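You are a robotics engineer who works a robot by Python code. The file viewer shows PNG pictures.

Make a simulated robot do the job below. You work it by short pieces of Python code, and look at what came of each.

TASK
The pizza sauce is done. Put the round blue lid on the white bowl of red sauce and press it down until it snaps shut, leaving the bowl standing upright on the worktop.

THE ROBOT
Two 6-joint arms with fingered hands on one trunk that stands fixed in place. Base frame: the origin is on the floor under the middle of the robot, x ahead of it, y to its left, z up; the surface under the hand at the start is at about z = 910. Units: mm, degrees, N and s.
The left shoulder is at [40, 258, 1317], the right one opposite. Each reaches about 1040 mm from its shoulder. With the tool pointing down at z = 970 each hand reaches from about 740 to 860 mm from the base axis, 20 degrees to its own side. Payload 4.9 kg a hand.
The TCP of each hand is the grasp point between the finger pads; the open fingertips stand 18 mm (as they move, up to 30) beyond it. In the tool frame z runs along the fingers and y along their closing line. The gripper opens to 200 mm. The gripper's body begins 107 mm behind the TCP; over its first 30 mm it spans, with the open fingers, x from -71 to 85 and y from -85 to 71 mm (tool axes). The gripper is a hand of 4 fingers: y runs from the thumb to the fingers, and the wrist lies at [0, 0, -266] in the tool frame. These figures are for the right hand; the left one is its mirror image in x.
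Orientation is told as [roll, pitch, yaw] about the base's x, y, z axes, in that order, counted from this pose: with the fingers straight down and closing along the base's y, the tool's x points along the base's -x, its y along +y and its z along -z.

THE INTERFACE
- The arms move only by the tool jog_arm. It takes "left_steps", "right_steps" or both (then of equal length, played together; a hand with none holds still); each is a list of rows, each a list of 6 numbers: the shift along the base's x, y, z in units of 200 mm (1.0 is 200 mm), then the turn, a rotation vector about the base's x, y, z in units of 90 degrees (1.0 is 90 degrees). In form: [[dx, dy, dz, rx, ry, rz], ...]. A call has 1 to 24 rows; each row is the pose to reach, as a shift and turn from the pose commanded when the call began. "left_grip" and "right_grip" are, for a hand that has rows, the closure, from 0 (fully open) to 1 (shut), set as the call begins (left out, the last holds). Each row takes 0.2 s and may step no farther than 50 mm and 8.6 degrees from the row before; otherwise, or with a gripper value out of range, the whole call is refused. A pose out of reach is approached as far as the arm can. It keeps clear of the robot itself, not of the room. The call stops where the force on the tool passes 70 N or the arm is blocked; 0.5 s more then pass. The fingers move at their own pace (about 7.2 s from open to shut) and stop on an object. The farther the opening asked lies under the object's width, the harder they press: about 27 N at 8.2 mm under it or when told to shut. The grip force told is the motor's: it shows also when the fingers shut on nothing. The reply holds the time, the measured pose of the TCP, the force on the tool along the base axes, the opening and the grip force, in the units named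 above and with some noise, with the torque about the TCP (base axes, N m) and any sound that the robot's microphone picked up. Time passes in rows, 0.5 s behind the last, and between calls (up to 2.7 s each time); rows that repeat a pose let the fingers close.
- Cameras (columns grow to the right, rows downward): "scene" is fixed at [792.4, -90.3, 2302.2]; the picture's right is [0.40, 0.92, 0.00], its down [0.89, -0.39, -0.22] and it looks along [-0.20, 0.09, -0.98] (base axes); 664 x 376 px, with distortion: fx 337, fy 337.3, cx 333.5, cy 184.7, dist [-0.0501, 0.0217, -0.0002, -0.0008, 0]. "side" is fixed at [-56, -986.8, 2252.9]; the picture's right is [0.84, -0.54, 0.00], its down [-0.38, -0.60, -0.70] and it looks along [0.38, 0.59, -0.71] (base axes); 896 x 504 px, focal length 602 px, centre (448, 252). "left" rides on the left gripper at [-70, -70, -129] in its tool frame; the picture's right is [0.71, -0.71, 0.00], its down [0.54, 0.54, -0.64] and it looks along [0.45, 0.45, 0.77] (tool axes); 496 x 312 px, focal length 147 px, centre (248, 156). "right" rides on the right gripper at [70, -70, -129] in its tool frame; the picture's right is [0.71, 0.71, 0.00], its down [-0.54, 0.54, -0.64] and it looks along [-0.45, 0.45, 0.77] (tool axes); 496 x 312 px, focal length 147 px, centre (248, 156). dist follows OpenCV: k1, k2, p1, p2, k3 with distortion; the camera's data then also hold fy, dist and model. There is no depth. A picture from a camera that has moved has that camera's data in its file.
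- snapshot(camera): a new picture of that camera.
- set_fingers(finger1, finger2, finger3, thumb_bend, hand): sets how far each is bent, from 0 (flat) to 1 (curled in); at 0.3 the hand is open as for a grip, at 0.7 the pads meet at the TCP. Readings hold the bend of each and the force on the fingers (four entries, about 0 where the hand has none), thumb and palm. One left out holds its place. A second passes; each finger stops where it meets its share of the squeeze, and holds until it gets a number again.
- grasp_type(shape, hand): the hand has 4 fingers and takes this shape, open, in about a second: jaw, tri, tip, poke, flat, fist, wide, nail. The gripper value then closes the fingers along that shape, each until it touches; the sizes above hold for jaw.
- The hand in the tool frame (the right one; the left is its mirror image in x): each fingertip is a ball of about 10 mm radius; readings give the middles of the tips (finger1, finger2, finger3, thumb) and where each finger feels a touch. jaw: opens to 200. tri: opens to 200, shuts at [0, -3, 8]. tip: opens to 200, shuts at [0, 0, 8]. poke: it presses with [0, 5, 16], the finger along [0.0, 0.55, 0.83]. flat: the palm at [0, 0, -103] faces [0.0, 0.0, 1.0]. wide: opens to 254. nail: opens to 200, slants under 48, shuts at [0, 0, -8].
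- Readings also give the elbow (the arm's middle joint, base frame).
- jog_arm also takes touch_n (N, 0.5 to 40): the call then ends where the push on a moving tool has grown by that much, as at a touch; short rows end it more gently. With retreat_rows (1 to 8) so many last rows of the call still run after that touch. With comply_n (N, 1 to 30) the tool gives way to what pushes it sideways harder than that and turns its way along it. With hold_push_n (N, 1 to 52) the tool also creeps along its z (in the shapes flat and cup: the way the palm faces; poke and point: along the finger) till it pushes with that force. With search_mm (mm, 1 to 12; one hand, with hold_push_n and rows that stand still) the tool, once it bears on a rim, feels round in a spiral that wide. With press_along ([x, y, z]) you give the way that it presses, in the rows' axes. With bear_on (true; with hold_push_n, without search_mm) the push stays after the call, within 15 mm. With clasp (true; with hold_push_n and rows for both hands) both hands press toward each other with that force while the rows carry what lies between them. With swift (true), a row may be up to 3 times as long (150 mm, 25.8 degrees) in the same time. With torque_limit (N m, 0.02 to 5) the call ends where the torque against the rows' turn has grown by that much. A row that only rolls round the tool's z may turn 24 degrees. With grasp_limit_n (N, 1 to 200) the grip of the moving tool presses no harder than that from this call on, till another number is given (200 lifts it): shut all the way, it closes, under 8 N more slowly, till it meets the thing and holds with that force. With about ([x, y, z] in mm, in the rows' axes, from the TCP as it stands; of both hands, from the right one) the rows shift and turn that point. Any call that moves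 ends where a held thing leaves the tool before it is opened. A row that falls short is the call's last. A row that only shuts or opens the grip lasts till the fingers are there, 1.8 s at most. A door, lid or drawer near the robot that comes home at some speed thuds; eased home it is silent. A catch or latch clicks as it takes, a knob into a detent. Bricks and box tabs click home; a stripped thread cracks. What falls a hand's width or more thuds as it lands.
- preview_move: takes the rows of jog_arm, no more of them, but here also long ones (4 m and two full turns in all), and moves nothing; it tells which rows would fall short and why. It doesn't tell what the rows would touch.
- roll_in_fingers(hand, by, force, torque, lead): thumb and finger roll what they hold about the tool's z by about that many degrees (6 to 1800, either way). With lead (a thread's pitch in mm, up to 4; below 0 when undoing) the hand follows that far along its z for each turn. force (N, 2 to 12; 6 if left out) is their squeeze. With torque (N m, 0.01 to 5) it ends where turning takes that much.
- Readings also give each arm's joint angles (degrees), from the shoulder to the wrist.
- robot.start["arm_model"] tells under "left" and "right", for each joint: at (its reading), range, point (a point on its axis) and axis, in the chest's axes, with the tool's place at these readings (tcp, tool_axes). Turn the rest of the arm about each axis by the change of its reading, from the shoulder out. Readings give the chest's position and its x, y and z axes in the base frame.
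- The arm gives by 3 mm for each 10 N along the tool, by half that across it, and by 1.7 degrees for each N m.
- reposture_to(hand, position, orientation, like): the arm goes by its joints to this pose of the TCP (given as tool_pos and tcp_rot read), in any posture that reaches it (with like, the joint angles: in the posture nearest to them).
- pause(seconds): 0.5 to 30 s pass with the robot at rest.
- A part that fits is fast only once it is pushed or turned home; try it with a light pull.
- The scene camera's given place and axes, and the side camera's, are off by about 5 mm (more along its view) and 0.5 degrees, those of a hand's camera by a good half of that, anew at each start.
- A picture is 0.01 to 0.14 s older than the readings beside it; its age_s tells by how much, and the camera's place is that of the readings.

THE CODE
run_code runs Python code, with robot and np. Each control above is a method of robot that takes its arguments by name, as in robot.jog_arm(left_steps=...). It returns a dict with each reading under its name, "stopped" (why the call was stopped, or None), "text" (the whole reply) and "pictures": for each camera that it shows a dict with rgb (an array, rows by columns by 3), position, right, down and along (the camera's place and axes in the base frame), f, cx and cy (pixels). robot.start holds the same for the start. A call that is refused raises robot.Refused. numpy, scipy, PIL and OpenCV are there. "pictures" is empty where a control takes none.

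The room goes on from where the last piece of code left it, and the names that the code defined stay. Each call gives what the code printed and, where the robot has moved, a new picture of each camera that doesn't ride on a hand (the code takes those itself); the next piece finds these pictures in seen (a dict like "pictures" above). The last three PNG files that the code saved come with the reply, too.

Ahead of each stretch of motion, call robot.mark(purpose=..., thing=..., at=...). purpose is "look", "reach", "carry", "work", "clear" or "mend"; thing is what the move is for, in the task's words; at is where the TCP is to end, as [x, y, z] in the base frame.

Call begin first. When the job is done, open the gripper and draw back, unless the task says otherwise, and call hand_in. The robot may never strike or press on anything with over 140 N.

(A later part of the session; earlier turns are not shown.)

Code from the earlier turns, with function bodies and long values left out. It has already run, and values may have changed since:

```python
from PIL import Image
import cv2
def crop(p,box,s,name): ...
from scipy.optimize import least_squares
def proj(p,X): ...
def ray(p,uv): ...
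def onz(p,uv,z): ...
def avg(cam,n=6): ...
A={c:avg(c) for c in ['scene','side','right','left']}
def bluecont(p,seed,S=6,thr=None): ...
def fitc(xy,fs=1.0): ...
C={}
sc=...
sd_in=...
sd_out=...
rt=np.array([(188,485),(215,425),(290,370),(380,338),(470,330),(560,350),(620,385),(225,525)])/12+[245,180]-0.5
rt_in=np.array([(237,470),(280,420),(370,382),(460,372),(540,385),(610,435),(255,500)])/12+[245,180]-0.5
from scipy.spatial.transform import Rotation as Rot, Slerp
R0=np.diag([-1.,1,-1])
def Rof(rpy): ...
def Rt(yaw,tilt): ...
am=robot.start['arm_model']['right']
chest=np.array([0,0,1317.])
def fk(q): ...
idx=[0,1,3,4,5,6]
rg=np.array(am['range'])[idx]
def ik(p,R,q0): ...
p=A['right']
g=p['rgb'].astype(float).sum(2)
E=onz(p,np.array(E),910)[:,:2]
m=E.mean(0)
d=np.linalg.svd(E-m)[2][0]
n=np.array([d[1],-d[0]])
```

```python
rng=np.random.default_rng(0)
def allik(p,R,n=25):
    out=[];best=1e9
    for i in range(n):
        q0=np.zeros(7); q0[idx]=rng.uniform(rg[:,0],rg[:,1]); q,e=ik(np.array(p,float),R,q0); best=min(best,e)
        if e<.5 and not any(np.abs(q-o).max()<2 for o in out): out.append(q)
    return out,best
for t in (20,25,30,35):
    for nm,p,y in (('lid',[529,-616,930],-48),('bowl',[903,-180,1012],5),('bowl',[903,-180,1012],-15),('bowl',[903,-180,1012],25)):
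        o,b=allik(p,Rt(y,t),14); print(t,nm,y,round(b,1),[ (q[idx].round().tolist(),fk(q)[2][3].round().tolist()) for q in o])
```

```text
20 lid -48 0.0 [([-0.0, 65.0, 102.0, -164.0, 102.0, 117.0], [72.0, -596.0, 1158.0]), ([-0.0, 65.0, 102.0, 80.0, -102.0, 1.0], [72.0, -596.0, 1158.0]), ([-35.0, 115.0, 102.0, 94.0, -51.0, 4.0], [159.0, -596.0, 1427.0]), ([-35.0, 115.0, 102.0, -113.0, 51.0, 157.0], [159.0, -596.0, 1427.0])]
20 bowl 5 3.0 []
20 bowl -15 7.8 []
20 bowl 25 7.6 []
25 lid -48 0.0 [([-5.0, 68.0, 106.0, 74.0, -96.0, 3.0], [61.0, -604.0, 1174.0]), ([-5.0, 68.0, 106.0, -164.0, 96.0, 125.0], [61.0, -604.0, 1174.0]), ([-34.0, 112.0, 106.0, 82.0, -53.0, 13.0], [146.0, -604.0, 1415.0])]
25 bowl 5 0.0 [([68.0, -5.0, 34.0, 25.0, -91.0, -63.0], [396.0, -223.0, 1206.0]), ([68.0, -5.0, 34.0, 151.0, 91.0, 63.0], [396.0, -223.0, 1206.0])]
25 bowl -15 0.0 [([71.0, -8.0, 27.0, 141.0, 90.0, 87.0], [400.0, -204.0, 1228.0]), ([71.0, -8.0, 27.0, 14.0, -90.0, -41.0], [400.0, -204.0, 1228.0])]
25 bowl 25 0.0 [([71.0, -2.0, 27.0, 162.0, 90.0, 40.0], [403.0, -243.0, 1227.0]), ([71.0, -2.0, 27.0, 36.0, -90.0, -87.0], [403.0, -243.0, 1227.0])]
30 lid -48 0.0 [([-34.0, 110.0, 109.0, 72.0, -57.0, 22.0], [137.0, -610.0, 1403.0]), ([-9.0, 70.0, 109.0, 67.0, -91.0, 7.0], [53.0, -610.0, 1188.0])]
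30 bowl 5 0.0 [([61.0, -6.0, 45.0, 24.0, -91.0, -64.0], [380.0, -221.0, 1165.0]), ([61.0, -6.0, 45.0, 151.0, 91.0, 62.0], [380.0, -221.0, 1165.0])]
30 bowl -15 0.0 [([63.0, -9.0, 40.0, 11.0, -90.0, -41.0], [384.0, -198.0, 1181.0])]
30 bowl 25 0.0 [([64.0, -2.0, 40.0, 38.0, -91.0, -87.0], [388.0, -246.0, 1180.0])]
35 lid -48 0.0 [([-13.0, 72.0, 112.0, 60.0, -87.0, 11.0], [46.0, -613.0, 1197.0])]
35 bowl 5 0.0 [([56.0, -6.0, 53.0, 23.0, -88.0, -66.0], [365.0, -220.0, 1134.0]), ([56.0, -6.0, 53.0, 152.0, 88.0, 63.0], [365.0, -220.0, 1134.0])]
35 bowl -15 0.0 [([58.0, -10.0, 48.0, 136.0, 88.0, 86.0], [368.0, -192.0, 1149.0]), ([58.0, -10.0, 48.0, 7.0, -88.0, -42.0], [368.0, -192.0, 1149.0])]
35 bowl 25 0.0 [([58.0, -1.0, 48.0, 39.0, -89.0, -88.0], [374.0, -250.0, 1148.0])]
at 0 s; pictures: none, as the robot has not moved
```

```python
def tri(obs):
    M=np.zeros((3,3));b=np.zeros(3)
    for p,uv in obs:
        d=ray(p,uv)[0]; d/=np.linalg.norm(d); Q=np.eye(3)-np.outer(d,d); M+=Q; b+=Q@p['position']
    X=np.linalg.solve(M,b); return X,[np.linalg.norm(proj(p,X)[0]-uv).round(1) for p,uv in obs]
# correct the scene camera by a small rotation so that the lid agrees
S=dict(A['scene']); a=np.array([539.5,-636.4,917])-S['position']; b=np.array([529.5,-615.6,917])-S['position']
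rv=np.cross(a/np.linalg.norm(a),b/np.linalg.norm(b))
for k in ('right','down','along'): S[k]=Rot.from_rotvec(rv).apply(S[k])
nn=np.array([0.665,-0.747,0]); dd=np.array([0.747,0.665,0])
for nm,u,v in [('canister top',(176,350),(708,342)),('h1 low',(73,313),(718,320)),('h1 top',(8,326),(753,252)),('h2 low',(97,326),(722,352)),('h2 top',(38,342),(757,286)),('h2-1 low',(97,326),(718,320)),('h2-1 top',(38,342),(753,252)),('h1-2 low',(73,313),(722,352)),('h1-2 top',(8,326),(757,286)),('teabox',(149,317),(692,452)),('spray',(246,363),(682,260)),('jar',(181,316),(667,424)),('can',(356,266),(522,229))]:
    X,e=tri([(S,np.array(u)),(A['side'],np.array(v))]); print(nm,X.round(),e,'n',(X@nn).round(),'d',(X@dd).round())
print('lid n,d',np.array([529,-616,0])@nn,np.array([529,-616,0])@dd)
qs=np.array(am['at'])
for pt in ([500,-585,1050],[480,-560,1100],[460,-523,1150]):
    q1,e=ik(np.array(pt,float),Rt(-48,27),[-5,68,0,106,74,-96,3]); print(pt,q1.round(),e)
    for s in np.linspace(0,1,9):
        p,R,pts=fk(qs+(q1-qs)*s); tips=p+np.array([[120,0,10],[0,120,10],[-120,0,10],[0,-120,10]])@R.T
        print('  ',p.round(),R[:,2].round(2),'n max',(tips@nn).max().round(),'at',tips[(tips@nn).argmax()].round(),'zmin',tips[:,2].min().round())
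def rows_to(p0,Ra,p1,Rb): return [*((np.array(p1)-p0)/200),*(np.degrees(Rot.from_matrix(Rb@Ra.T).as_rotvec())/90)]
p0=np.array(robot.start['right_tool_pos']);Ra=Rof(robot.start['right_tcp_rot'])
print(robot.preview_move(right_steps=[rows_to(p0,Ra,[529,-616,935],Rt(-48,27)),rows_to(p0,Ra,[529,-616,1050],Rt(-48,27)),rows_to(p0,Ra,[903,-180,1050],Rt(5,27)),rows_to(p0,Ra,[903,-180,1012],Rt(5,27))])['text'])
print(robot.preview_move(right_steps=[rows_to(p0,Ra,[907,-180,1012],Rt(0,0))])['text'])
```

```text
canister top [ 840. -631. 1186.] [np.float64(0.2), np.float64(0.2)] n 1030.0 d 208.0
h1 low [ 654. -701. 1463.] [np.float64(1.1), np.float64(1.4)] n 959.0 d 23.0
h1 top [ 654. -702. 1625.] [np.float64(0.7), np.float64(0.9)] n 959.0 d 21.0
h2 low [ 693. -719. 1365.] [np.float64(0.2), np.float64(0.2)] n 998.0 d 40.0
h2 top [ 692. -720. 1544.] [np.float64(1.8), np.float64(2.0)] n 998.0 d 38.0
h2-1 low [ 699. -685. 1416.] [np.float64(0.1), np.float64(0.1)] n 977.0 d 67.0
h2-1 top [ 699. -686. 1587.] [np.float64(0.6), np.float64(0.6)] n 977.0 d 66.0
h1-2 low [ 646. -734. 1418.] [np.float64(1.0), np.float64(1.4)] n 978.0 d -5.0
h1-2 top [ 645. -735. 1587.] [np.float64(0.5), np.float64(0.5)] n 978.0 d -7.0
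teabox [ 705. -759. 1039.] [np.float64(0.4), np.float64(0.7)] n 1035.0 d 22.0
spray [ 958. -440. 1208.] [np.float64(0.5), np.float64(0.6)] n 966.0 d 424.0
jar [ 743. -672.  988.] [np.float64(0.3), np.float64(0.4)] n 997.0 d 108.0
can [ 835.   -4. 1028.] [np.float64(1.0), np.float64(1.2)] n 558.0 d 621.0
lid n,d 811.937 -14.477000000000011
[500, -585, 1050] [ -4.  90.   0. 116.  92. -98.  18.] 19.499569810328957
   [ 460. -523. 1200.] [ 0.  0. -1.] n max 804.0 at [ 570. -569. 1190.] zmin 1190.0
   [ 525. -431. 1200.] [ 0.25  0.34 -0.91] n max 760.0 at [ 644. -444. 1216.] zmin 1147.0
   [ 592. -364. 1246.] [ 0.5   0.59 -0.64] n max 751.0 at [ 620. -453. 1171.] zmin 1171.0
   [ 654. -357. 1309.] [ 0.74  0.6  -0.32] n max 789.0 at [ 697. -435. 1228.] zmin 1223.0
   [ 702. -412. 1341.] [ 0.92  0.38 -0.11] n max 859.0 at [ 751. -482. 1426.] zmin 1253.0
   [ 718. -497. 1312.] [ 0.99  0.04 -0.13] n max 929.0 at [ 742. -583. 1393.] zmin 1225.0
   [ 689. -567. 1228.] [ 0.89 -0.25 -0.37] n max 961.0 at [ 708. -656. 1306.] zmin 1142.0
   [ 615. -593. 1126.] [ 0.63 -0.38 -0.68] n max 945.0 at [ 654. -683. 1197.] zmin 1041.0
   [ 514. -580. 1049.] [ 0.27 -0.36 -0.9 ] n max 887.0 at [ 588. -663. 1093.] zmin 987.0
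[480, -560, 1100] [   3.   90.    0.  121.  101. -111.   25.] 25.944192125580614
   [ 460. -523. 1200.] [ 0.  0. -1.] n max 804.0 at [ 570. -569. 1190.] zmin 1190.0
   [ 529. -423. 1209.] [ 0.27  0.36 -0.89] n max 757.0 at [ 647. -437. 1227.] zmin 1154.0
   [ 596. -353. 1270.] [ 0.53  0.6  -0.59] n max 745.0 at [ 626. -439. 1192.] zmin 1192.0
   [ 656. -349. 1346.] [ 0.77  0.59 -0.24] n max 783.0 at [ 731. -397. 1427.] zmin 1260.0
   [ 699. -409. 1383.] [ 0.94  0.33 -0.04] n max 857.0 at [ 740. -488. 1464.] zmin 1295.0
   [ 708. -494. 1351.] [ 0.99 -0.02 -0.1 ] n max 920.0 at [ 724. -588. 1425.] zmin 1257.0
   [ 674. -555. 1263.] [ 0.88 -0.29 -0.38] n max 941.0 at [ 684. -651. 1335.] zmin 1178.0
   [ 596. -569. 1166.] [ 0.61 -0.39 -0.7 ] n max 914.0 at [ 630. -663. 1233.] zmin 1085.0
   [ 497. -551. 1101.] [ 0.25 -0.36 -0.9 ] n max 855.0 at [ 572. -635. 1145.] zmin 1039.0
[460, -523, 1150] [  11.   90.    0.  127.  112. -122.   34.] 21.22043936550102
   [ 460. -523. 1200.] [ 0.  0. -1.] n max 804.0 at [ 570. -569. 1190.] zmin 1190.0
   [ 532. -414. 1218.] [ 0.29  0.38 -0.88] n max 752.0 at [ 649. -429. 1239.] zmin 1160.0
   [ 598. -338. 1294.] [ 0.56  0.62 -0.54] n max 734.0 at [ 699. -361. 1355.] zmin 1213.0
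   [ 653. -336. 1383.] [ 0.8   0.58 -0.16] n max 775.0 at [ 724. -394. 1462.] zmin 1295.0
   [ 689. -400. 1424.] [0.96 0.29 0.03] n max 848.0 at [ 725. -490. 1496.] zmin 1328.0
   [ 692. -481. 1386.] [ 0.99 -0.06 -0.08] n max 902.0 at [ 701. -584. 1448.] zmin 1283.0
   [ 651. -529. 1295.] [ 0.87 -0.3  -0.4 ] n max 908.0 at [ 655. -633. 1356.] zmin 1202.0
   [ 569. -532. 1204.] [ 0.59 -0.37 -0.72] n max 869.0 at [ 598. -632. 1265.] zmin 1128.0
   [ 473. -515. 1153.] [ 0.26 -0.36 -0.89] n max 811.0 at [ 548. -598. 1197.] zmin 1090.0
right hand would fall short: row 1, 2, 3, 4 (row 1: the arm can't take that pose from this posture; short by 205.0 mm and 27.0 degrees; another posture of the arm reaches the last pose)
right fingertips at the last pose, as now bent (base frame): [[810.0, -188.0, 956.0], [897.0, -71.0, 1005.0], [1003.0, -171.0, 1055.0], [916.0, -289.0, 1006.0]]
right hand would fall short: row 1 (row 1: joint 2 at its end (1 is at the shoulder); short by 470.0 mm and 18.0 degrees; no clear posture reaches the last pose from here)
right fingertips at the last pose, as now bent (base frame): [[798.0, -180.0, 1004.0], [907.0, -71.0, 1004.0], [1016.0, -179.0, 1004.0], [907.0, -290.0, 1005.0]]
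at 0 s; pictures: scene, side
```

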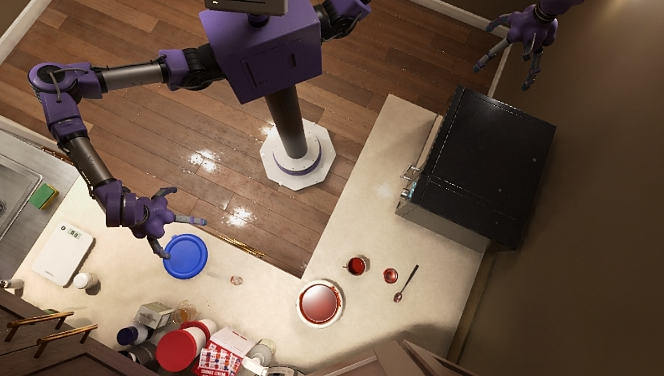

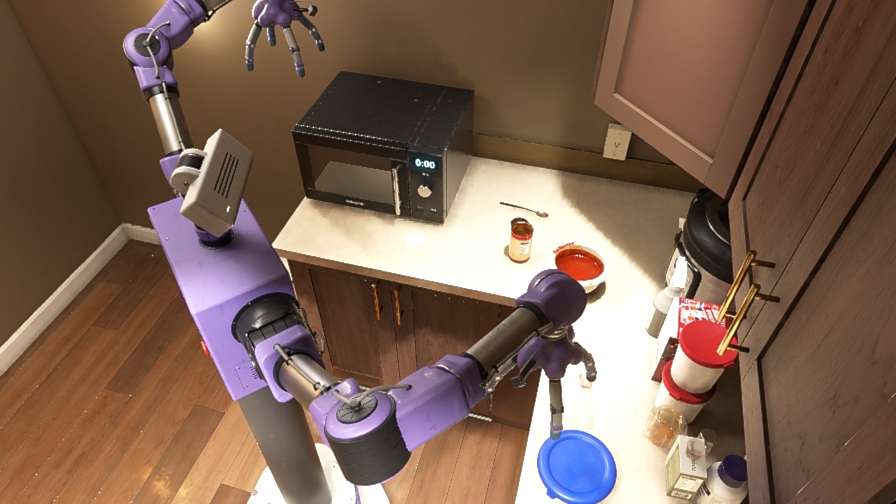

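```python
qb=[68,-5,0,34,25,-91,-63]; ql=[-5,68,0,106,74,-96,3]
for t in (21,22,23,24,25,27):
    o=[]
    for x,z in ((907,1000),(917,1000),(907,1040),(917,1040),(907,1070)):
        R=Rt(5,t); q,e=ik(np.array([x,-180,z])-12*R[:,2],R,qb); o.append((round(q[3]),round(e,1)))
    print(t,o)
T=np.array([[156,0,-17],[0,120,10],[-156,0,-17],[0,-120,10]])
for pt,yaw in (([524,-610,935],-48),([524,-610,1000],-48),([524,-610,1040],-48),([500,-585,1000],-48),([480,-560,1000],-48),([500,-540,1010],-48),([520,-520,1020],-48),([500,-500,1020],-48),([470,-500,1000],-48),([520,-560,1030],-35)):
    q1,e=ik(np.array(pt,float),Rt(yaw,24),ql); allt=[];dev=0
    for s in np.linspace(0,1,41):
        p,R,pts=fk(qs+(q1-qs)*s); allt+=list(p+T@R.T); u=(pt-p0)/np.linalg.norm(pt-p0); k=np.clip((p-p0)@u,0,np.linalg.norm(pt-p0)); dev=max(dev,np.linalg.norm(p-p0-k*u))
    allt=np.array(allt); i=(allt@nn).argmax(); hi=allt[allt[:,2]>1350]
    print(pt,q1.round(),round(e,1),'nmax',(allt[i]@nn).round(),'d',(allt[i]@dd).round(),'z',allt[i,2].round(),'hi n',(hi@nn).max().round(),'zmin',allt[:,2].min().round(),'dev',round(dev))
```

```text
21 [(14, np.float64(0.0)), (10, np.float64(7.3)), (19, np.float64(0.0)), (10, np.float64(5.7)), (19, np.float64(0.0))]
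22 [(23, np.float64(0.0)), (10, np.float64(3.9)), (25, np.float64(0.0)), (10, np.float64(2.3)), (25, np.float64(0.0))]
23 [(28, np.float64(0.0)), (10, np.float64(0.5)), (29, np.float64(0.0)), (17, np.float64(0.0)), (30, np.float64(0.0))]
24 [(31, np.float64(0.0)), (21, np.float64(0.0)), (33, np.float64(0.0)), (24, np.float64(0.0)), (33, np.float64(0.0))]
25 [(34, np.float64(0.0)), (26, np.float64(0.0)), (36, np.float64(0.0)), (28, np.float64(0.0)), (36, np.float64(0.0))]
27 [(40, np.float64(0.0)), (33, np.float64(0.0)), (41, np.float64(0.0)), (35, np.float64(0.0)), (41, np.float64(0.0))]
[524, -610, 935] [ -5.  70.   0. 107.  76. -96.   5.] 0.0 nmax 1004.0 d 17.0 z 1254.0 hi n 981.0 zmin 887.0 dev 284
[524, -610, 1000] [-10.  90.   0. 109.  88. -86.   8.] 0.3 nmax 992.0 d 44.0 z 1269.0 hi n 970.0 zmin 952.0 dev 286
[524, -610, 1040] [ -5.  90.   0. 110.  93. -93.   9.] 4.2 nmax 994.0 d 30.0 z 1304.0 hi n 988.0 zmin 992.0 dev 302
[500, -585, 1000] [-11.  90.   0. 114.  89. -90.  14.] 12.0 nmax 968.0 d 64.0 z 1278.0 hi n 953.0 zmin 952.0 dev 285
[480, -560, 1000] [-11.  90.   0. 119.  89. -94.  20.] 18.8 nmax 944.0 d 73.0 z 1264.0 hi n 927.0 zmin 951.0 dev 285
[500, -540, 1010] [ -9.  90.   0. 120.  89. -93.  21.] 0.1 nmax 936.0 d 82.0 z 1276.0 hi n 919.0 zmin 962.0 dev 289
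[520, -520, 1020] [   7.   60.    0.  119.   89. -129.   24.] 0.0 nmax 956.0 d 21.0 z 1334.0 hi n 956.0 zmin 972.0 dev 314
[500, -500, 1020] [   4.   63.    0.  123.   91. -128.   28.] 0.0 nmax 936.0 d 52.0 z 1341.0 hi n 935.0 zmin 972.0 dev 310
[470, -500, 1000] [-12.  90.   0. 127.  88. -96.  29.] 3.8 nmax 898.0 d 111.0 z 1266.0 hi n 872.0 zmin 952.0 dev 290
[520, -560, 1030] [ -6.  90.   0. 115.  92. -89.   0.] 10.8 nmax 957.0 d 88.0 z 1299.0 hi n 949.0 zmin 983.0 dev 295
at 0 s; pictures: none, as the robot has not moved
```

```python
def chk(wps,q,n=5):
    for (pa,ya,ta),(pb,yb,tb) in zip(wps[:-1],wps[1:]):
        for s in np.linspace(0,1,n):
            p=np.array(pa)*(1-s)+np.array(pb)*s; R=Rt(ya*(1-s)+yb*s,ta*(1-s)+tb*s)
            q,e=ik(p,R,q); print(p.round(),q[idx].round(),round(e,1),'elbow',fk(q)[2][3].round())
    return q
g=np.array([529.5,-615.6,921])-12*Rt(-48.3,24)[:,2]; print(g)
for pt in ([515,-520,1050],[505,-505,1060],[525,-540,1040]):
    chk([(g,-48.3,24),(g+[0,0,25],-48.3,24),(pt,-48.3,24)],ql,4); print()
chk([(g,-48.3,24),(g+[-3,3,25],-48.3,24),([600,-500,1020],-36,24),([780,-300,1050],-10,24),([902,-180,1050],5,24)],ql,4)
```

```text
[ 526.25311726 -611.95577871  931.96254549]
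[ 526. -612.  932.] [ -4.  68. 106.  76. -97.   4.] 0.0 elbow [  62. -604. 1176.]
[ 526. -612.  940.] [ -4.  70. 107.  77. -97.   5.] 0.0 elbow [  63. -608. 1185.]
[ 526. -612.  949.] [ -4.  71. 107.  78. -97.   5.] 0.0 elbow [  63. -611. 1194.]
[ 526. -612.  957.] [ -4.  73. 107.  80. -97.   6.] 0.0 elbow [  64. -615. 1205.]
[ 526. -612.  957.] [ -4.  73. 107.  80. -97.   6.] 0.0 elbow [  64. -615. 1205.]
[ 523. -581.  988.] [  -2.   74.  112.   84. -104.   12.] 0.0 elbow [  69. -616. 1210.]
[ 519. -551. 1019.] [   3.   70.  116.   89. -115.   19.] 0.0 elbow [  79. -609. 1193.]
[ 515. -520. 1050.] [  10.   63.  120.   95. -132.   28.] 0.0 elbow [ 100. -592. 1158.]

[ 526. -612.  932.] [ -4.  68. 106.  76. -97.   4.] 0.0 elbow [  62. -604. 1176.]
[ 526. -612.  940.] [ -4.  70. 107.  77. -97.   5.] 0.0 elbow [  63. -608. 1185.]
[ 526. -612.  949.] [ -4.  71. 107.  78. -97.   5.] 0.0 elbow [  63. -611. 1194.]
[ 526. -612.  957.] [ -4.  73. 107.  80. -97.   6.] 0.0 elbow [  64. -615. 1205.]
[ 526. -612.  957.] [ -4.  73. 107.  80. -97.   6.] 0.0 elbow [  64. -615. 1205.]
[ 519. -576.  991.] [  -3.   75.  113.   85. -103.   13.] 0.0 elbow [  68. -619. 1221.]
[ 512. -541. 1026.] [   2.   72.  119.   90. -115.   21.] 0.0 elbow [  77. -613. 1205.]
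[ 505. -505. 1060.] [  10.   64.  123.   99. -135.   32.] 0.0 elbow [ 101. -593. 1161.]

[ 526. -612.  932.] [ -4.  68. 106.  76. -97.   4.] 0.0 elbow [  62. -604. 1176.]
[ 526. -612.  940.] [ -4.  70. 107.  77. -97.   5.] 0.0 elbow [  63. -608. 1185.]
[ 526. -612.  949.] [ -4.  71. 107.  78. -97.   5.] 0.0 elbow [  63. -611. 1194.]
[ 526. -612.  957.] [ -4.  73. 107.  80. -97.   6.] 0.0 elbow [  64. -615. 1205.]
[ 526. -612.  957.] [ -4.  73. 107.  80. -97.   6.] 0.0 elbow [  64. -615. 1205.]
[ 526. -588.  985.] [  -1.   72.  111.   83. -104.   11.] 0.0 elbow [  70. -614. 1203.]
[ 525. -564. 1012.] [   3.   69.  114.   87. -114.   16.] 0.0 elbow [  80. -607. 1187.]
[ 525. -540. 1040.] [   9.   64.  117.   92. -126.   22.] 0.0 elbow [  98. -594. 1161.]

[ 526. -612.  932.] [ -4.  68. 106.  76. -97.   4.] 0.0 elbow [  62. -604. 1176.]
[ 525. -611.  940.] [ -5.  70. 107.  77. -97.   5.] 0.0 elbow [  62. -609. 1187.]
[ 524. -610.  949.] [ -5.  72. 107.  79. -96.   6.] 0.0 elbow [  62. -613. 1200.]
[ 523. -609.  957.] [ -6.  74. 108.  80. -96.   7.] 0.0 elbow [  63. -617. 1214.]
[ 523. -609.  957.] [ -6.  74. 108.  80. -96.   7.] 0.0 elbow [  63. -617. 1214.]
[ 549. -573.  978.] [   6.   60.  109.   79. -113.    5.] 0.0 elbow [  91. -581. 1135.]
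[ 574. -536.  999.] [  14.   49.  109.   79. -126.    4.] 0.0 elbow [ 131. -539. 1087.]
[ 600. -500. 1020.] [  21.   39.  108.   78. -137.    3.] 0.0 elbow [ 175. -493. 1058.]
[ 600. -500. 1020.] [  21.   39.  108.   78. -137.    3.] 0.0 elbow [ 175. -493. 1058.]
[ 660. -433. 1030.] [  30.   22.  101.   67. -141.   -9.] 0.0 elbow [ 243. -401. 1036.]
[ 720. -367. 1040.] [  38.   11.   92.   55. -137.  -23.] 0.0 elbow [ 293. -328. 1050.]
[ 780. -300. 1050.] [  47.    3.   80.   44. -128.  -36.] 0.0 elbow [ 333. -276. 1084.]
[ 780. -300. 1050.] [  47.    3.   80.   44. -128.  -36.] 0.0 elbow [ 333. -276. 1084.]
[ 821. -260. 1050.] [  52.   -1.   69.   38. -120.  -44.] 0.0 elbow [ 356. -253. 1115.]
[ 861. -220. 1050.] [  60.   -3.   55.   33. -110.  -52.] 0.0 elbow [ 378. -235. 1157.]
[ 902. -180. 1050.] [ 71.  -5.  33.  27. -96. -61.] 0.0 elbow [ 402. -223. 1227.]
at 0 s; pictures: none, as the robot has not moved
```

```python
def show(r):
    print('stopped:',r['stopped'])
    print('\n'.join(l for l in r['text'].split('\n') if not l.startswith(('left_','chest'))))
q1,e=ik(np.array([510,-515,1055.]),Rt(-48.3,24),[10,63,0,121,96,-133,30]); print(q1,e)
robot.mark(purpose='reach',thing='round blue lid',at=[526,-612,932])
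try:
    r=robot.reposture_to(hand='right',position=[510,-515,1055],orientation=[0,-24,-48.3],like=[float(x) for x in q1]); show(r)
    H1=avg('right',4); crop(H1,(0,0,496,312),3,'c.png')
except robot.Refused as ex: print('refused',ex)
```

```text
[   9.2617335    64.76398319    0.          121.262723     96.68214175
 -131.74864754   29.13650966] 2.78505586363453e-13
stopped: None
t: 9.0
right_tool_pos: [510.6, -515.9, 1056.4]
right_tcp_rot: [0.0, -24.2, -48.5]
right_contact_force: [-0.7, 0.3, 0.2]
right_moment: [0.0, -0.01, -0.01]
right_width: 200.0
right_gripper_force: 0.0
right_shape: jaw
right_bend: [0.3, 0.3, 0.3, 0.3]
right_finger forces: [0.1, 0.1, 0.1, 0.1, 0.0, 0.0]
right_fingertips: [[109.1, -0.2, 7.9], [0.7, 108.7, 8.3], [-108.5, -0.1, 7.8], [0.2, -110.2, 8.5]]
right_joint angles: [-14.6, 115.0, 0.0, 121.4, 97.7, -74.0, 22.6]
right_elbow: [110.3, -596.0, 1464.0]
at 9 s; pictures: scene, side, c.png
```

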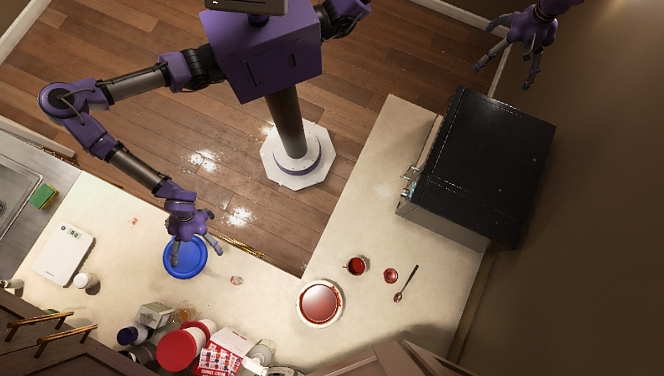

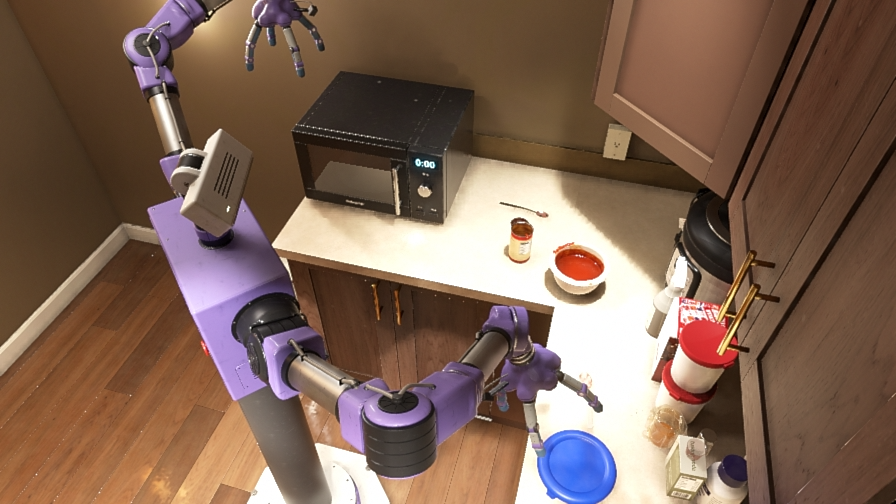

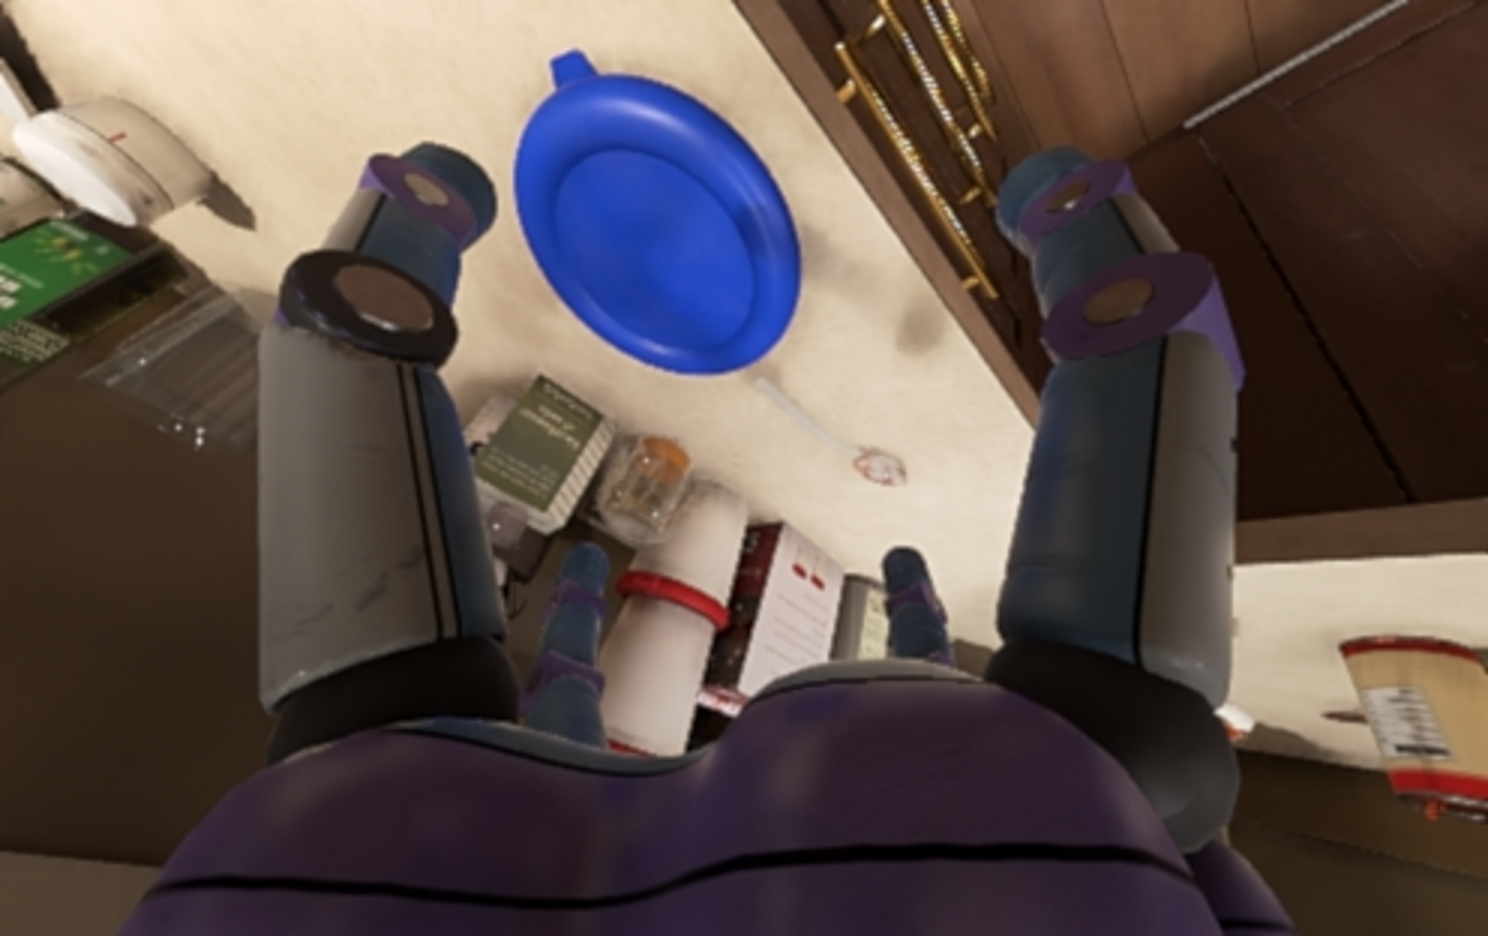

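```python
r=robot.grasp_type(shape='tip',hand='right'); show(r)
H2=avg('right',4); crop(H2,(0,0,496,312),3,'c.png')
c1=bluecont(H1,(218,80))+.5; c0=C['right']+.5
for z in (910,914,918,922):
    print(z,fitc(onz(H1,c1,z)[:,:2]),fitc(onz(A['right'],c0,z)[:,:2]))
def edge(p,pa,pb,z=910):
    g=p['rgb'].astype(float).sum(2); E=[]
    for v in range(pa[1],pb[1],3):
        u0=int(pa[0]+(v-pa[1])/(pb[1]-pa[1])*(pb[0]-pa[0])); row=g[v,u0-6:u0+7]; hi=row[:2].mean(); lo=row[-2:].mean()
        E.append((u0-6+np.clip((row-lo)/(hi-lo),0,1).sum(),v+.5))
    E=onz(p,np.array(E),z); return E
for z in (906,910,914):
    E=edge(H1,(246,2),(342,138),z); print(z,(E@nn).round(1)[::5],(E@dd).round()[::5])
SD1=avg('side',4); crop(SD1,(540,230,620,310),12,'b.png'); crop(SD1,(470,300,640,504),5,'a.png')
```

```text
stopped: None
t: 9.9
right_tool_pos: [510.8, -515.7, 1056.2]
right_tcp_rot: [0.2, -24.1, -48.6]
right_contact_force: [0.5, -0.3, 0.8]
right_moment: [-0.04, 0.02, 0.03]
right_width: 200.0
right_gripper_force: 0.1
right_shape: tip
right_bend: [0.0, 0.3, 0.0, 0.3]
right_finger forces: [0.0, 0.1, 0.1, 0.0, 0.0, 0.0]
right_fingertips: [[144.4, 0.5, -13.6], [0.7, 108.7, 8.3], [-145.3, -0.3, -12.5], [0.2, -110.2, 8.5]]
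right_joint angles: [-14.6, 115.0, 0.0, 121.3, 97.7, -73.9, 22.7]
right_elbow: [111.5, -596.2, 1461.1]
910 (array([ 534.47499997, -619.62601777,   93.56945319]), np.float64(0.6758735303181282)) (array([ 532.44377587, -616.54516727,   91.14763993]), np.float64(0.3206019102148545))
914 (array([ 531.83857789, -617.13088125,   91.97504145]), np.float64(0.668833051354035)) (array([ 530.87029386, -616.01216738,   90.2795006 ]), np.float64(0.3174473284777193))
918 (array([ 529.2020271 , -614.63574442,   90.38061494]), np.float64(0.6618764339262952)) (array([ 529.2968051 , -615.47917214,   89.41136505]), np.float64(0.31428559066629447))
922 (array([ 526.56518369, -612.14047033,   88.78601125]), np.float64(0.6526900959051929)) (array([ 527.72330948, -614.94618155,   88.54323332]), np.float64(0.31092961768919025))
906 [694.2 694.5 694.6 694.7 694.4 694.6 695.3 694.9 695.  694.7] [-53. -34. -14.   9.  34.  62.  93. 129. 170. 218.]
910 [692.7 693.  693.1 693.2 692.9 693.1 693.8 693.4 693.5 693.2] [-52. -34. -14.   8.  33.  60.  91. 127. 167. 214.]
914 [691.2 691.5 691.6 691.7 691.4 691.6 692.3 691.9 692.  691.7] [-52. -34. -14.   7.  32.  59.  89. 124. 163. 209.]
at 10 s; pictures: scene, side, c.png, b.png, a.png
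```

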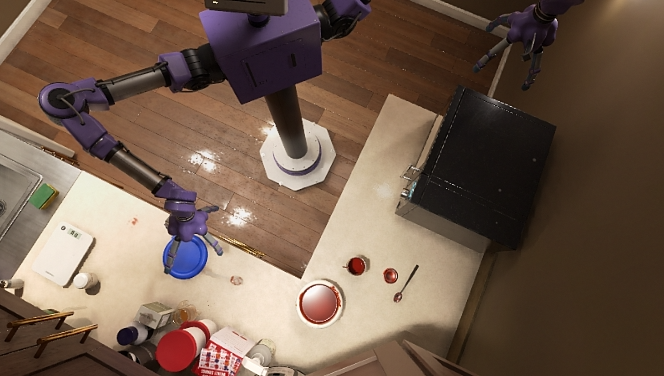

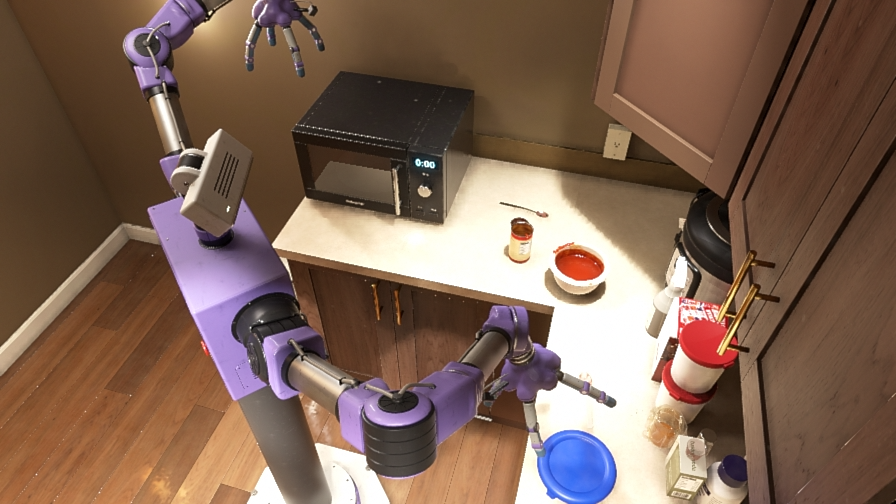

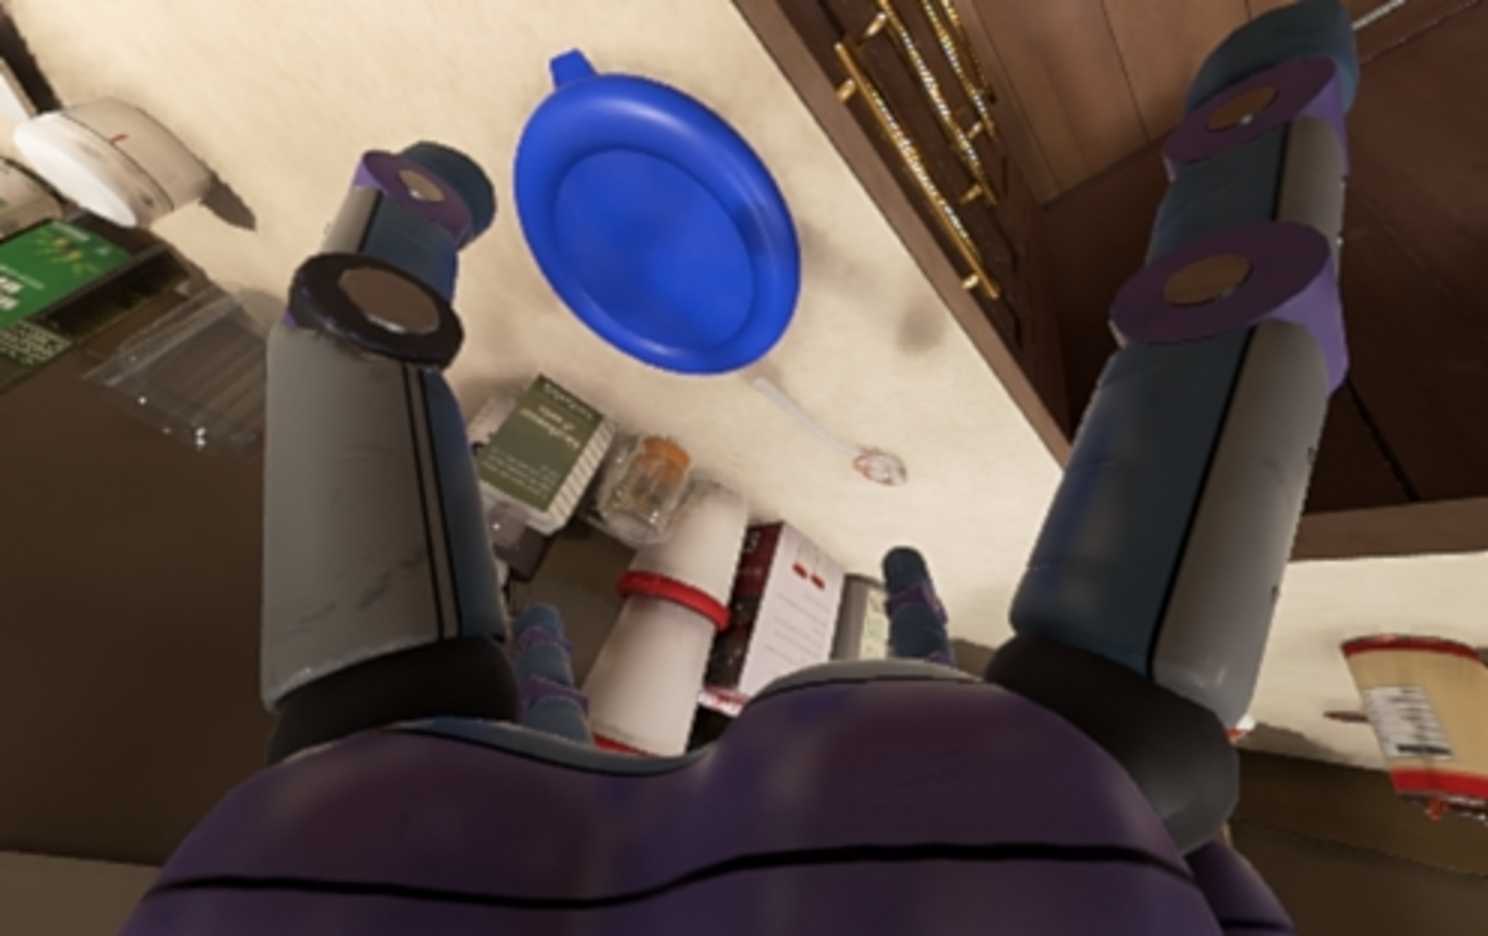

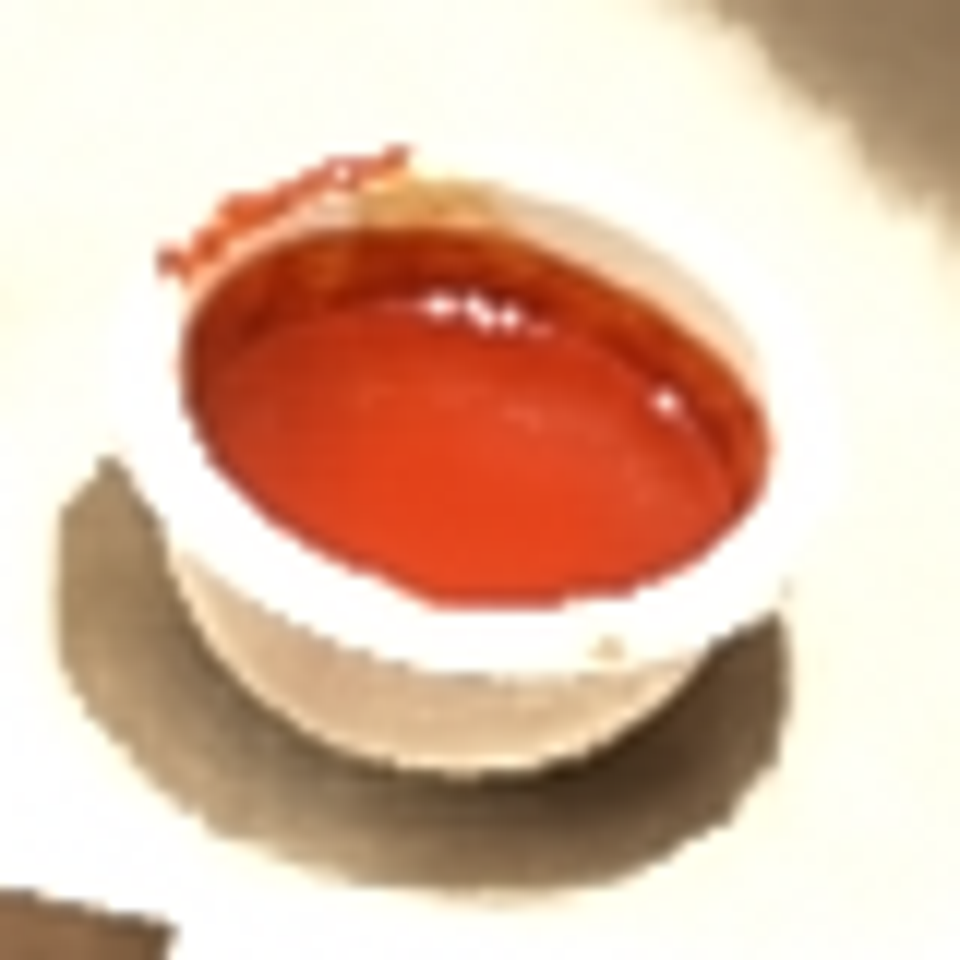

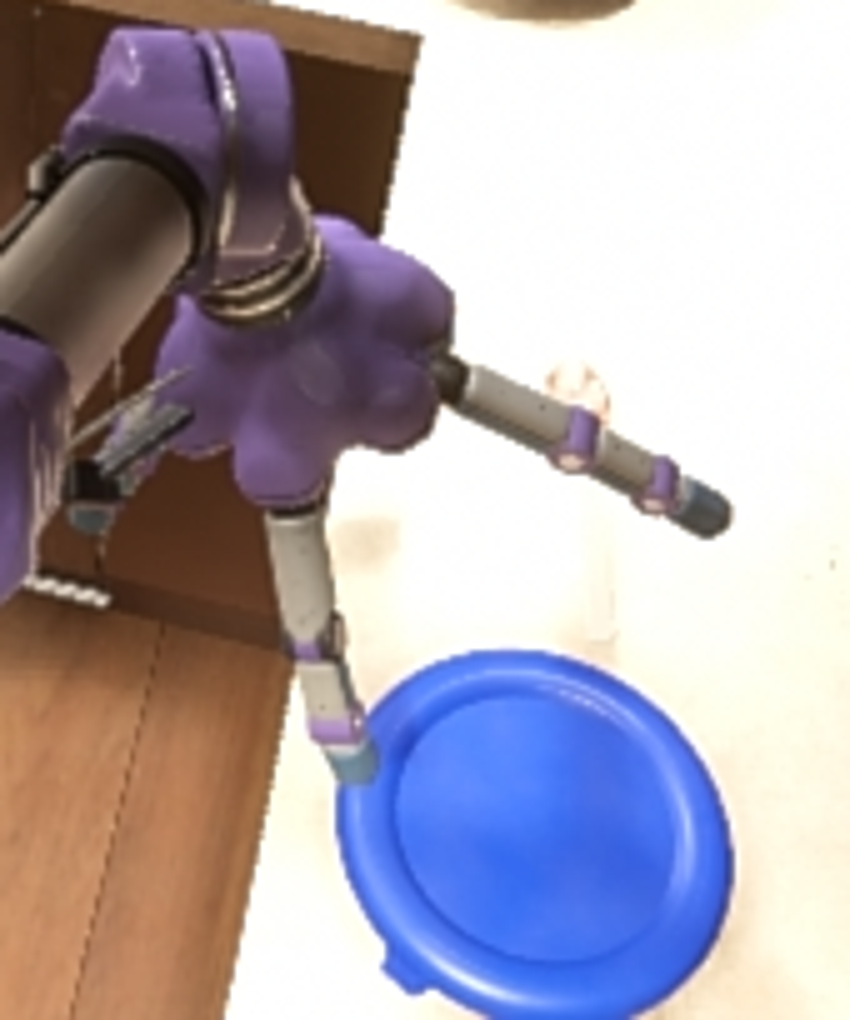

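```python
def toolcam(p,r):
    R=Rof(r['right_tcp_rot']); t=np.array(r['right_tool_pos']); q=dict(p)
    q['position']=R.T@(p['position']-t)
    for k in ('right','down','along'): q[k]=R.T@p[k]
    return q
TC=toolcam(H2,r); print({k:TC[k].round(3) for k in ('position','right','down','along')})
def ony(p,uv,y,ax=1):
    d=ray(p,uv); return p['position']+d*((y-p['position'][ax])/d[:,ax:ax+1])
for y in (-10,-12,-14): print(y,ony(TC,np.array([(1207,278),(1243,107)])/3,y).round(1))
im=Image.fromarray(H2['rgb']).resize((1488,936),Image.BICUBIC); im=np.array(im)
for t in r['right_fingertips']:
    t=np.array(t); v=t-TC['position']; v/=np.linalg.norm(v); a=np.cross(v,[0,0,1]); a/=np.linalg.norm(a); b=np.cross(v,a)
    pts=proj(TC,[t+10*(a*np.cos(k)+b*np.sin(k)) for k in np.linspace(0,6.28,40)])*3
    cv2.polylines(im,[pts.astype(np.int32)],True,(0,255,0),1)
Image.fromarray(im).save('c.png')
qs=np.array(r['right_joint angles']); pc=np.array(r['right_tool_pos'])
T=np.array(r['right_fingertips'])
for pt in ([521,-578,1000],[524,-590,990],[524,-600,985],[520,-570,1000]):
    q1,e=ik(np.array(pt,float),Rt(-48.3,24),ql); print(pt,q1.round(),e)
    for s in np.linspace(0,1,5):
        p,R,pts=fk(qs+(q1-qs)*s); tips=p+T@R.T
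        print('  ',p.round(),R[:,2].round(2),'f1',tips[0].round(),(tips[0]@nn).round())
```

```text
{'position': array([  72.461,  -69.569, -128.512]), 'right': array([0.707, 0.707, 0.002]), 'down': array([-0.541,  0.542, -0.643]), 'along': array([-0.456,  0.454,  0.766])}
-10 [[104.5 -10.  -63.9]
 [130.2 -10.  -33.4]]
-12 [[103.4 -12.  -66. ]
 [128.3 -12.  -36.6]]
-14 [[102.4 -14.  -68.2]
 [126.3 -14.  -39.8]]
[521, -578, 1000] [  -2.   76.    0.  113.   86. -104.   13.] 5.026862122667092e-13
   [ 511. -515. 1056.] [ 0.27 -0.3  -0.91] f1 [ 420. -412. 1009.] 587.0
   [ 515. -540. 1051.] [ 0.29 -0.31 -0.91] f1 [ 425. -437. 1002.] 609.0
   [ 518. -560. 1039.] [ 0.29 -0.31 -0.9 ] f1 [ 428. -457.  990.] 626.0
   [ 519. -573. 1022.] [ 0.29 -0.31 -0.91] f1 [ 430. -470.  974.] 637.0
   [ 521. -578. 1000.] [ 0.27 -0.3  -0.91] f1 [ 430. -475.  954.] 641.0
[524, -590, 990] [  -3.   75.    0.  111.   84. -101.   11.] 3.4992605827312057e-12
   [ 511. -515. 1056.] [ 0.27 -0.3  -0.91] f1 [ 420. -412. 1009.] 587.0
   [ 518. -543. 1050.] [ 0.29 -0.31 -0.91] f1 [ 428. -440. 1001.] 614.0
   [ 521. -567. 1037.] [ 0.3  -0.31 -0.9 ] f1 [ 432. -464.  987.] 634.0
   [ 523. -583. 1017.] [ 0.29 -0.31 -0.91] f1 [ 434. -480.  968.] 647.0
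   [ 524. -590.  990.] [ 0.27 -0.3  -0.91] f1 [ 433. -487.  944.] 652.0
[524, -600, 985] [ -4.  78.   0. 110.  84. -98.   9.] 5.490026287314599e-13
   [ 511. -515. 1056.] [ 0.27 -0.3  -0.91] f1 [ 420. -412. 1009.] 587.0
   [ 519. -544. 1049.] [ 0.29 -0.31 -0.91] f1 [ 429. -441. 1000.] 615.0
   [ 523. -569. 1035.] [ 0.3  -0.31 -0.9 ] f1 [ 434. -467.  985.] 637.0
   [ 525. -589. 1014.] [ 0.29 -0.31 -0.91] f1 [ 435. -486.  964.] 652.0
   [ 524. -600.  985.] [ 0.27 -0.3  -0.91] f1 [ 433. -497.  939.] 659.0
[520, -570, 1000] [  -1.   74.    0.  114.   86. -106.   15.] 4.592556111199457e-12
   [ 511. -515. 1056.] [ 0.27 -0.3  -0.91] f1 [ 420. -412. 1009.] 587.0
   [ 514. -539. 1050.] [ 0.29 -0.31 -0.91] f1 [ 424. -436. 1002.] 608.0
   [ 516. -558. 1039.] [ 0.29 -0.31 -0.9 ] f1 [ 426. -454.  990.] 623.0
   [ 517. -568. 1021.] [ 0.28 -0.31 -0.91] f1 [ 428. -465.  973.] 632.0
   [ 520. -570. 1000.] [ 0.27 -0.3  -0.91] f1 [ 429. -467.  954.] 634.0
at 10 s; pictures: c.png
```

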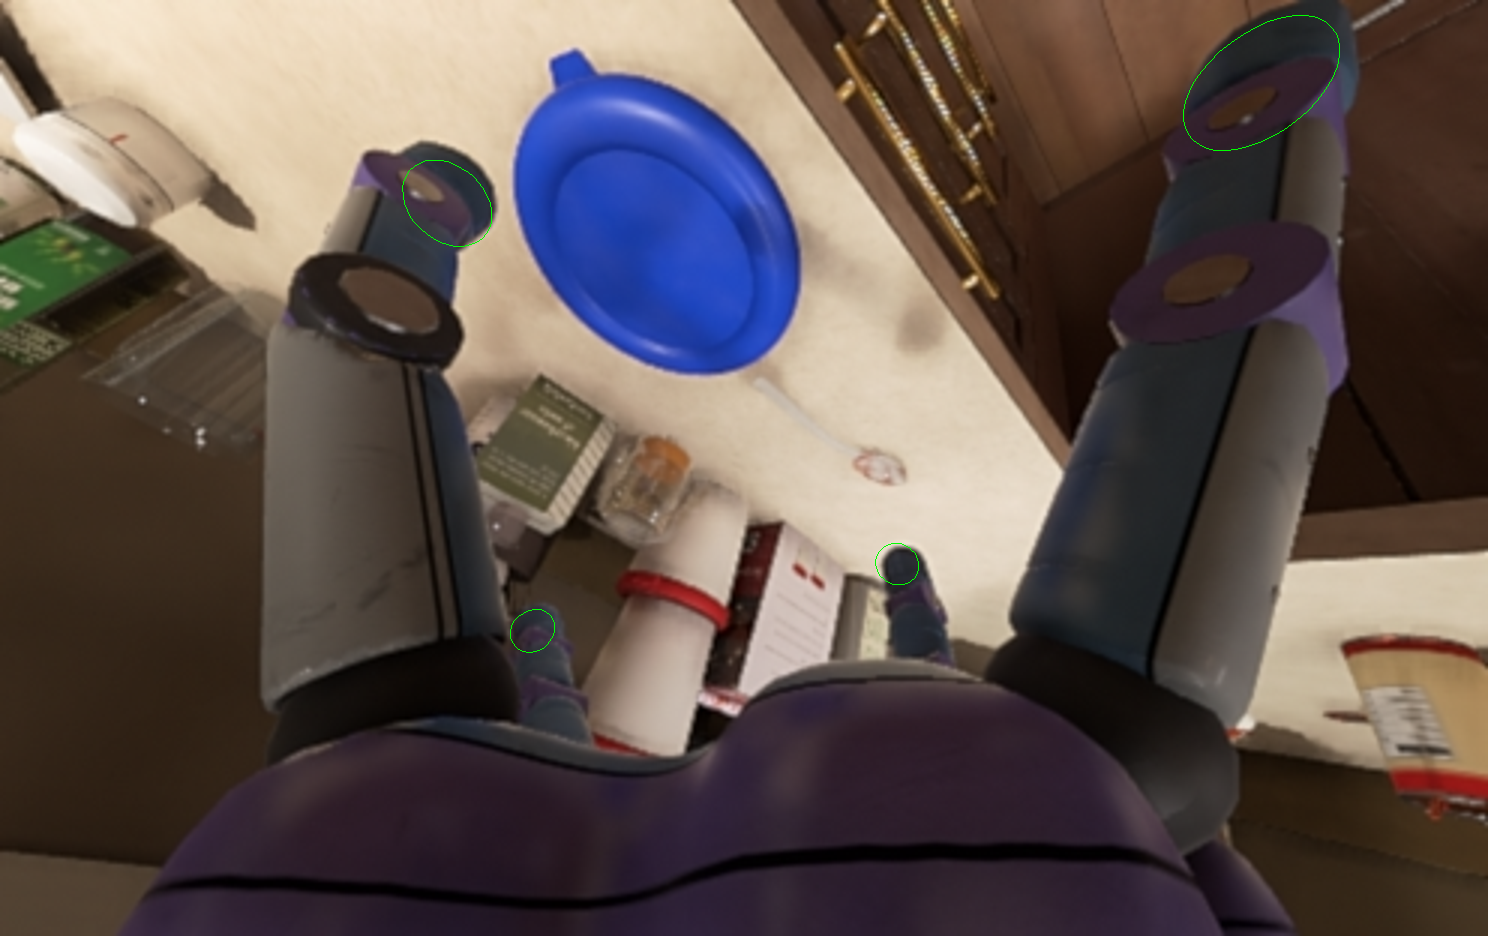

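```python
q1,e=ik(np.array([524,-590,985.]),Rt(-48.3,24),ql); print(q1)
try:
    r=robot.reposture_to(hand='right',position=[524,-590,985],orientation=[0,-24,-48.3],like=[float(x) for x in q1]); show(r)
    H3=avg('right',4); crop(H3,(0,0,496,312),3,'c.png'); r3=r
except robot.Refused as ex: print('refused',ex)
```

```text
[  -2.64237269   74.40071439    0.          111.06518176   83.63977027
 -101.60114618   10.62687625]
stopped: None
t: 12.8
right_tool_pos: [524.3, -590.1, 985.2]
right_tcp_rot: [0.1, -24.1, -48.5]
right_contact_force: [0.1, 0.3, 0.6]
right_moment: [0.0, -0.02, 0.0]
right_width: 199.9
right_gripper_force: 0.1
right_shape: tip
right_bend: [0.0, 0.3, 0.0, 0.3]
right_finger forces: [0.0, 0.1, 0.0, 0.0, 0.0, 0.1]
right_fingertips: [[146.6, -0.3, -12.5], [0.7, 108.7, 8.3], [-146.3, -0.6, -13.1], [0.2, -110.2, 8.5]]
right_joint angles: [-21.6, 105.2, 0.0, 111.2, 88.4, -69.4, 13.1]
right_elbow: [108.3, -617.6, 1395.4]
at 13 s; pictures: scene, side, c.png
```

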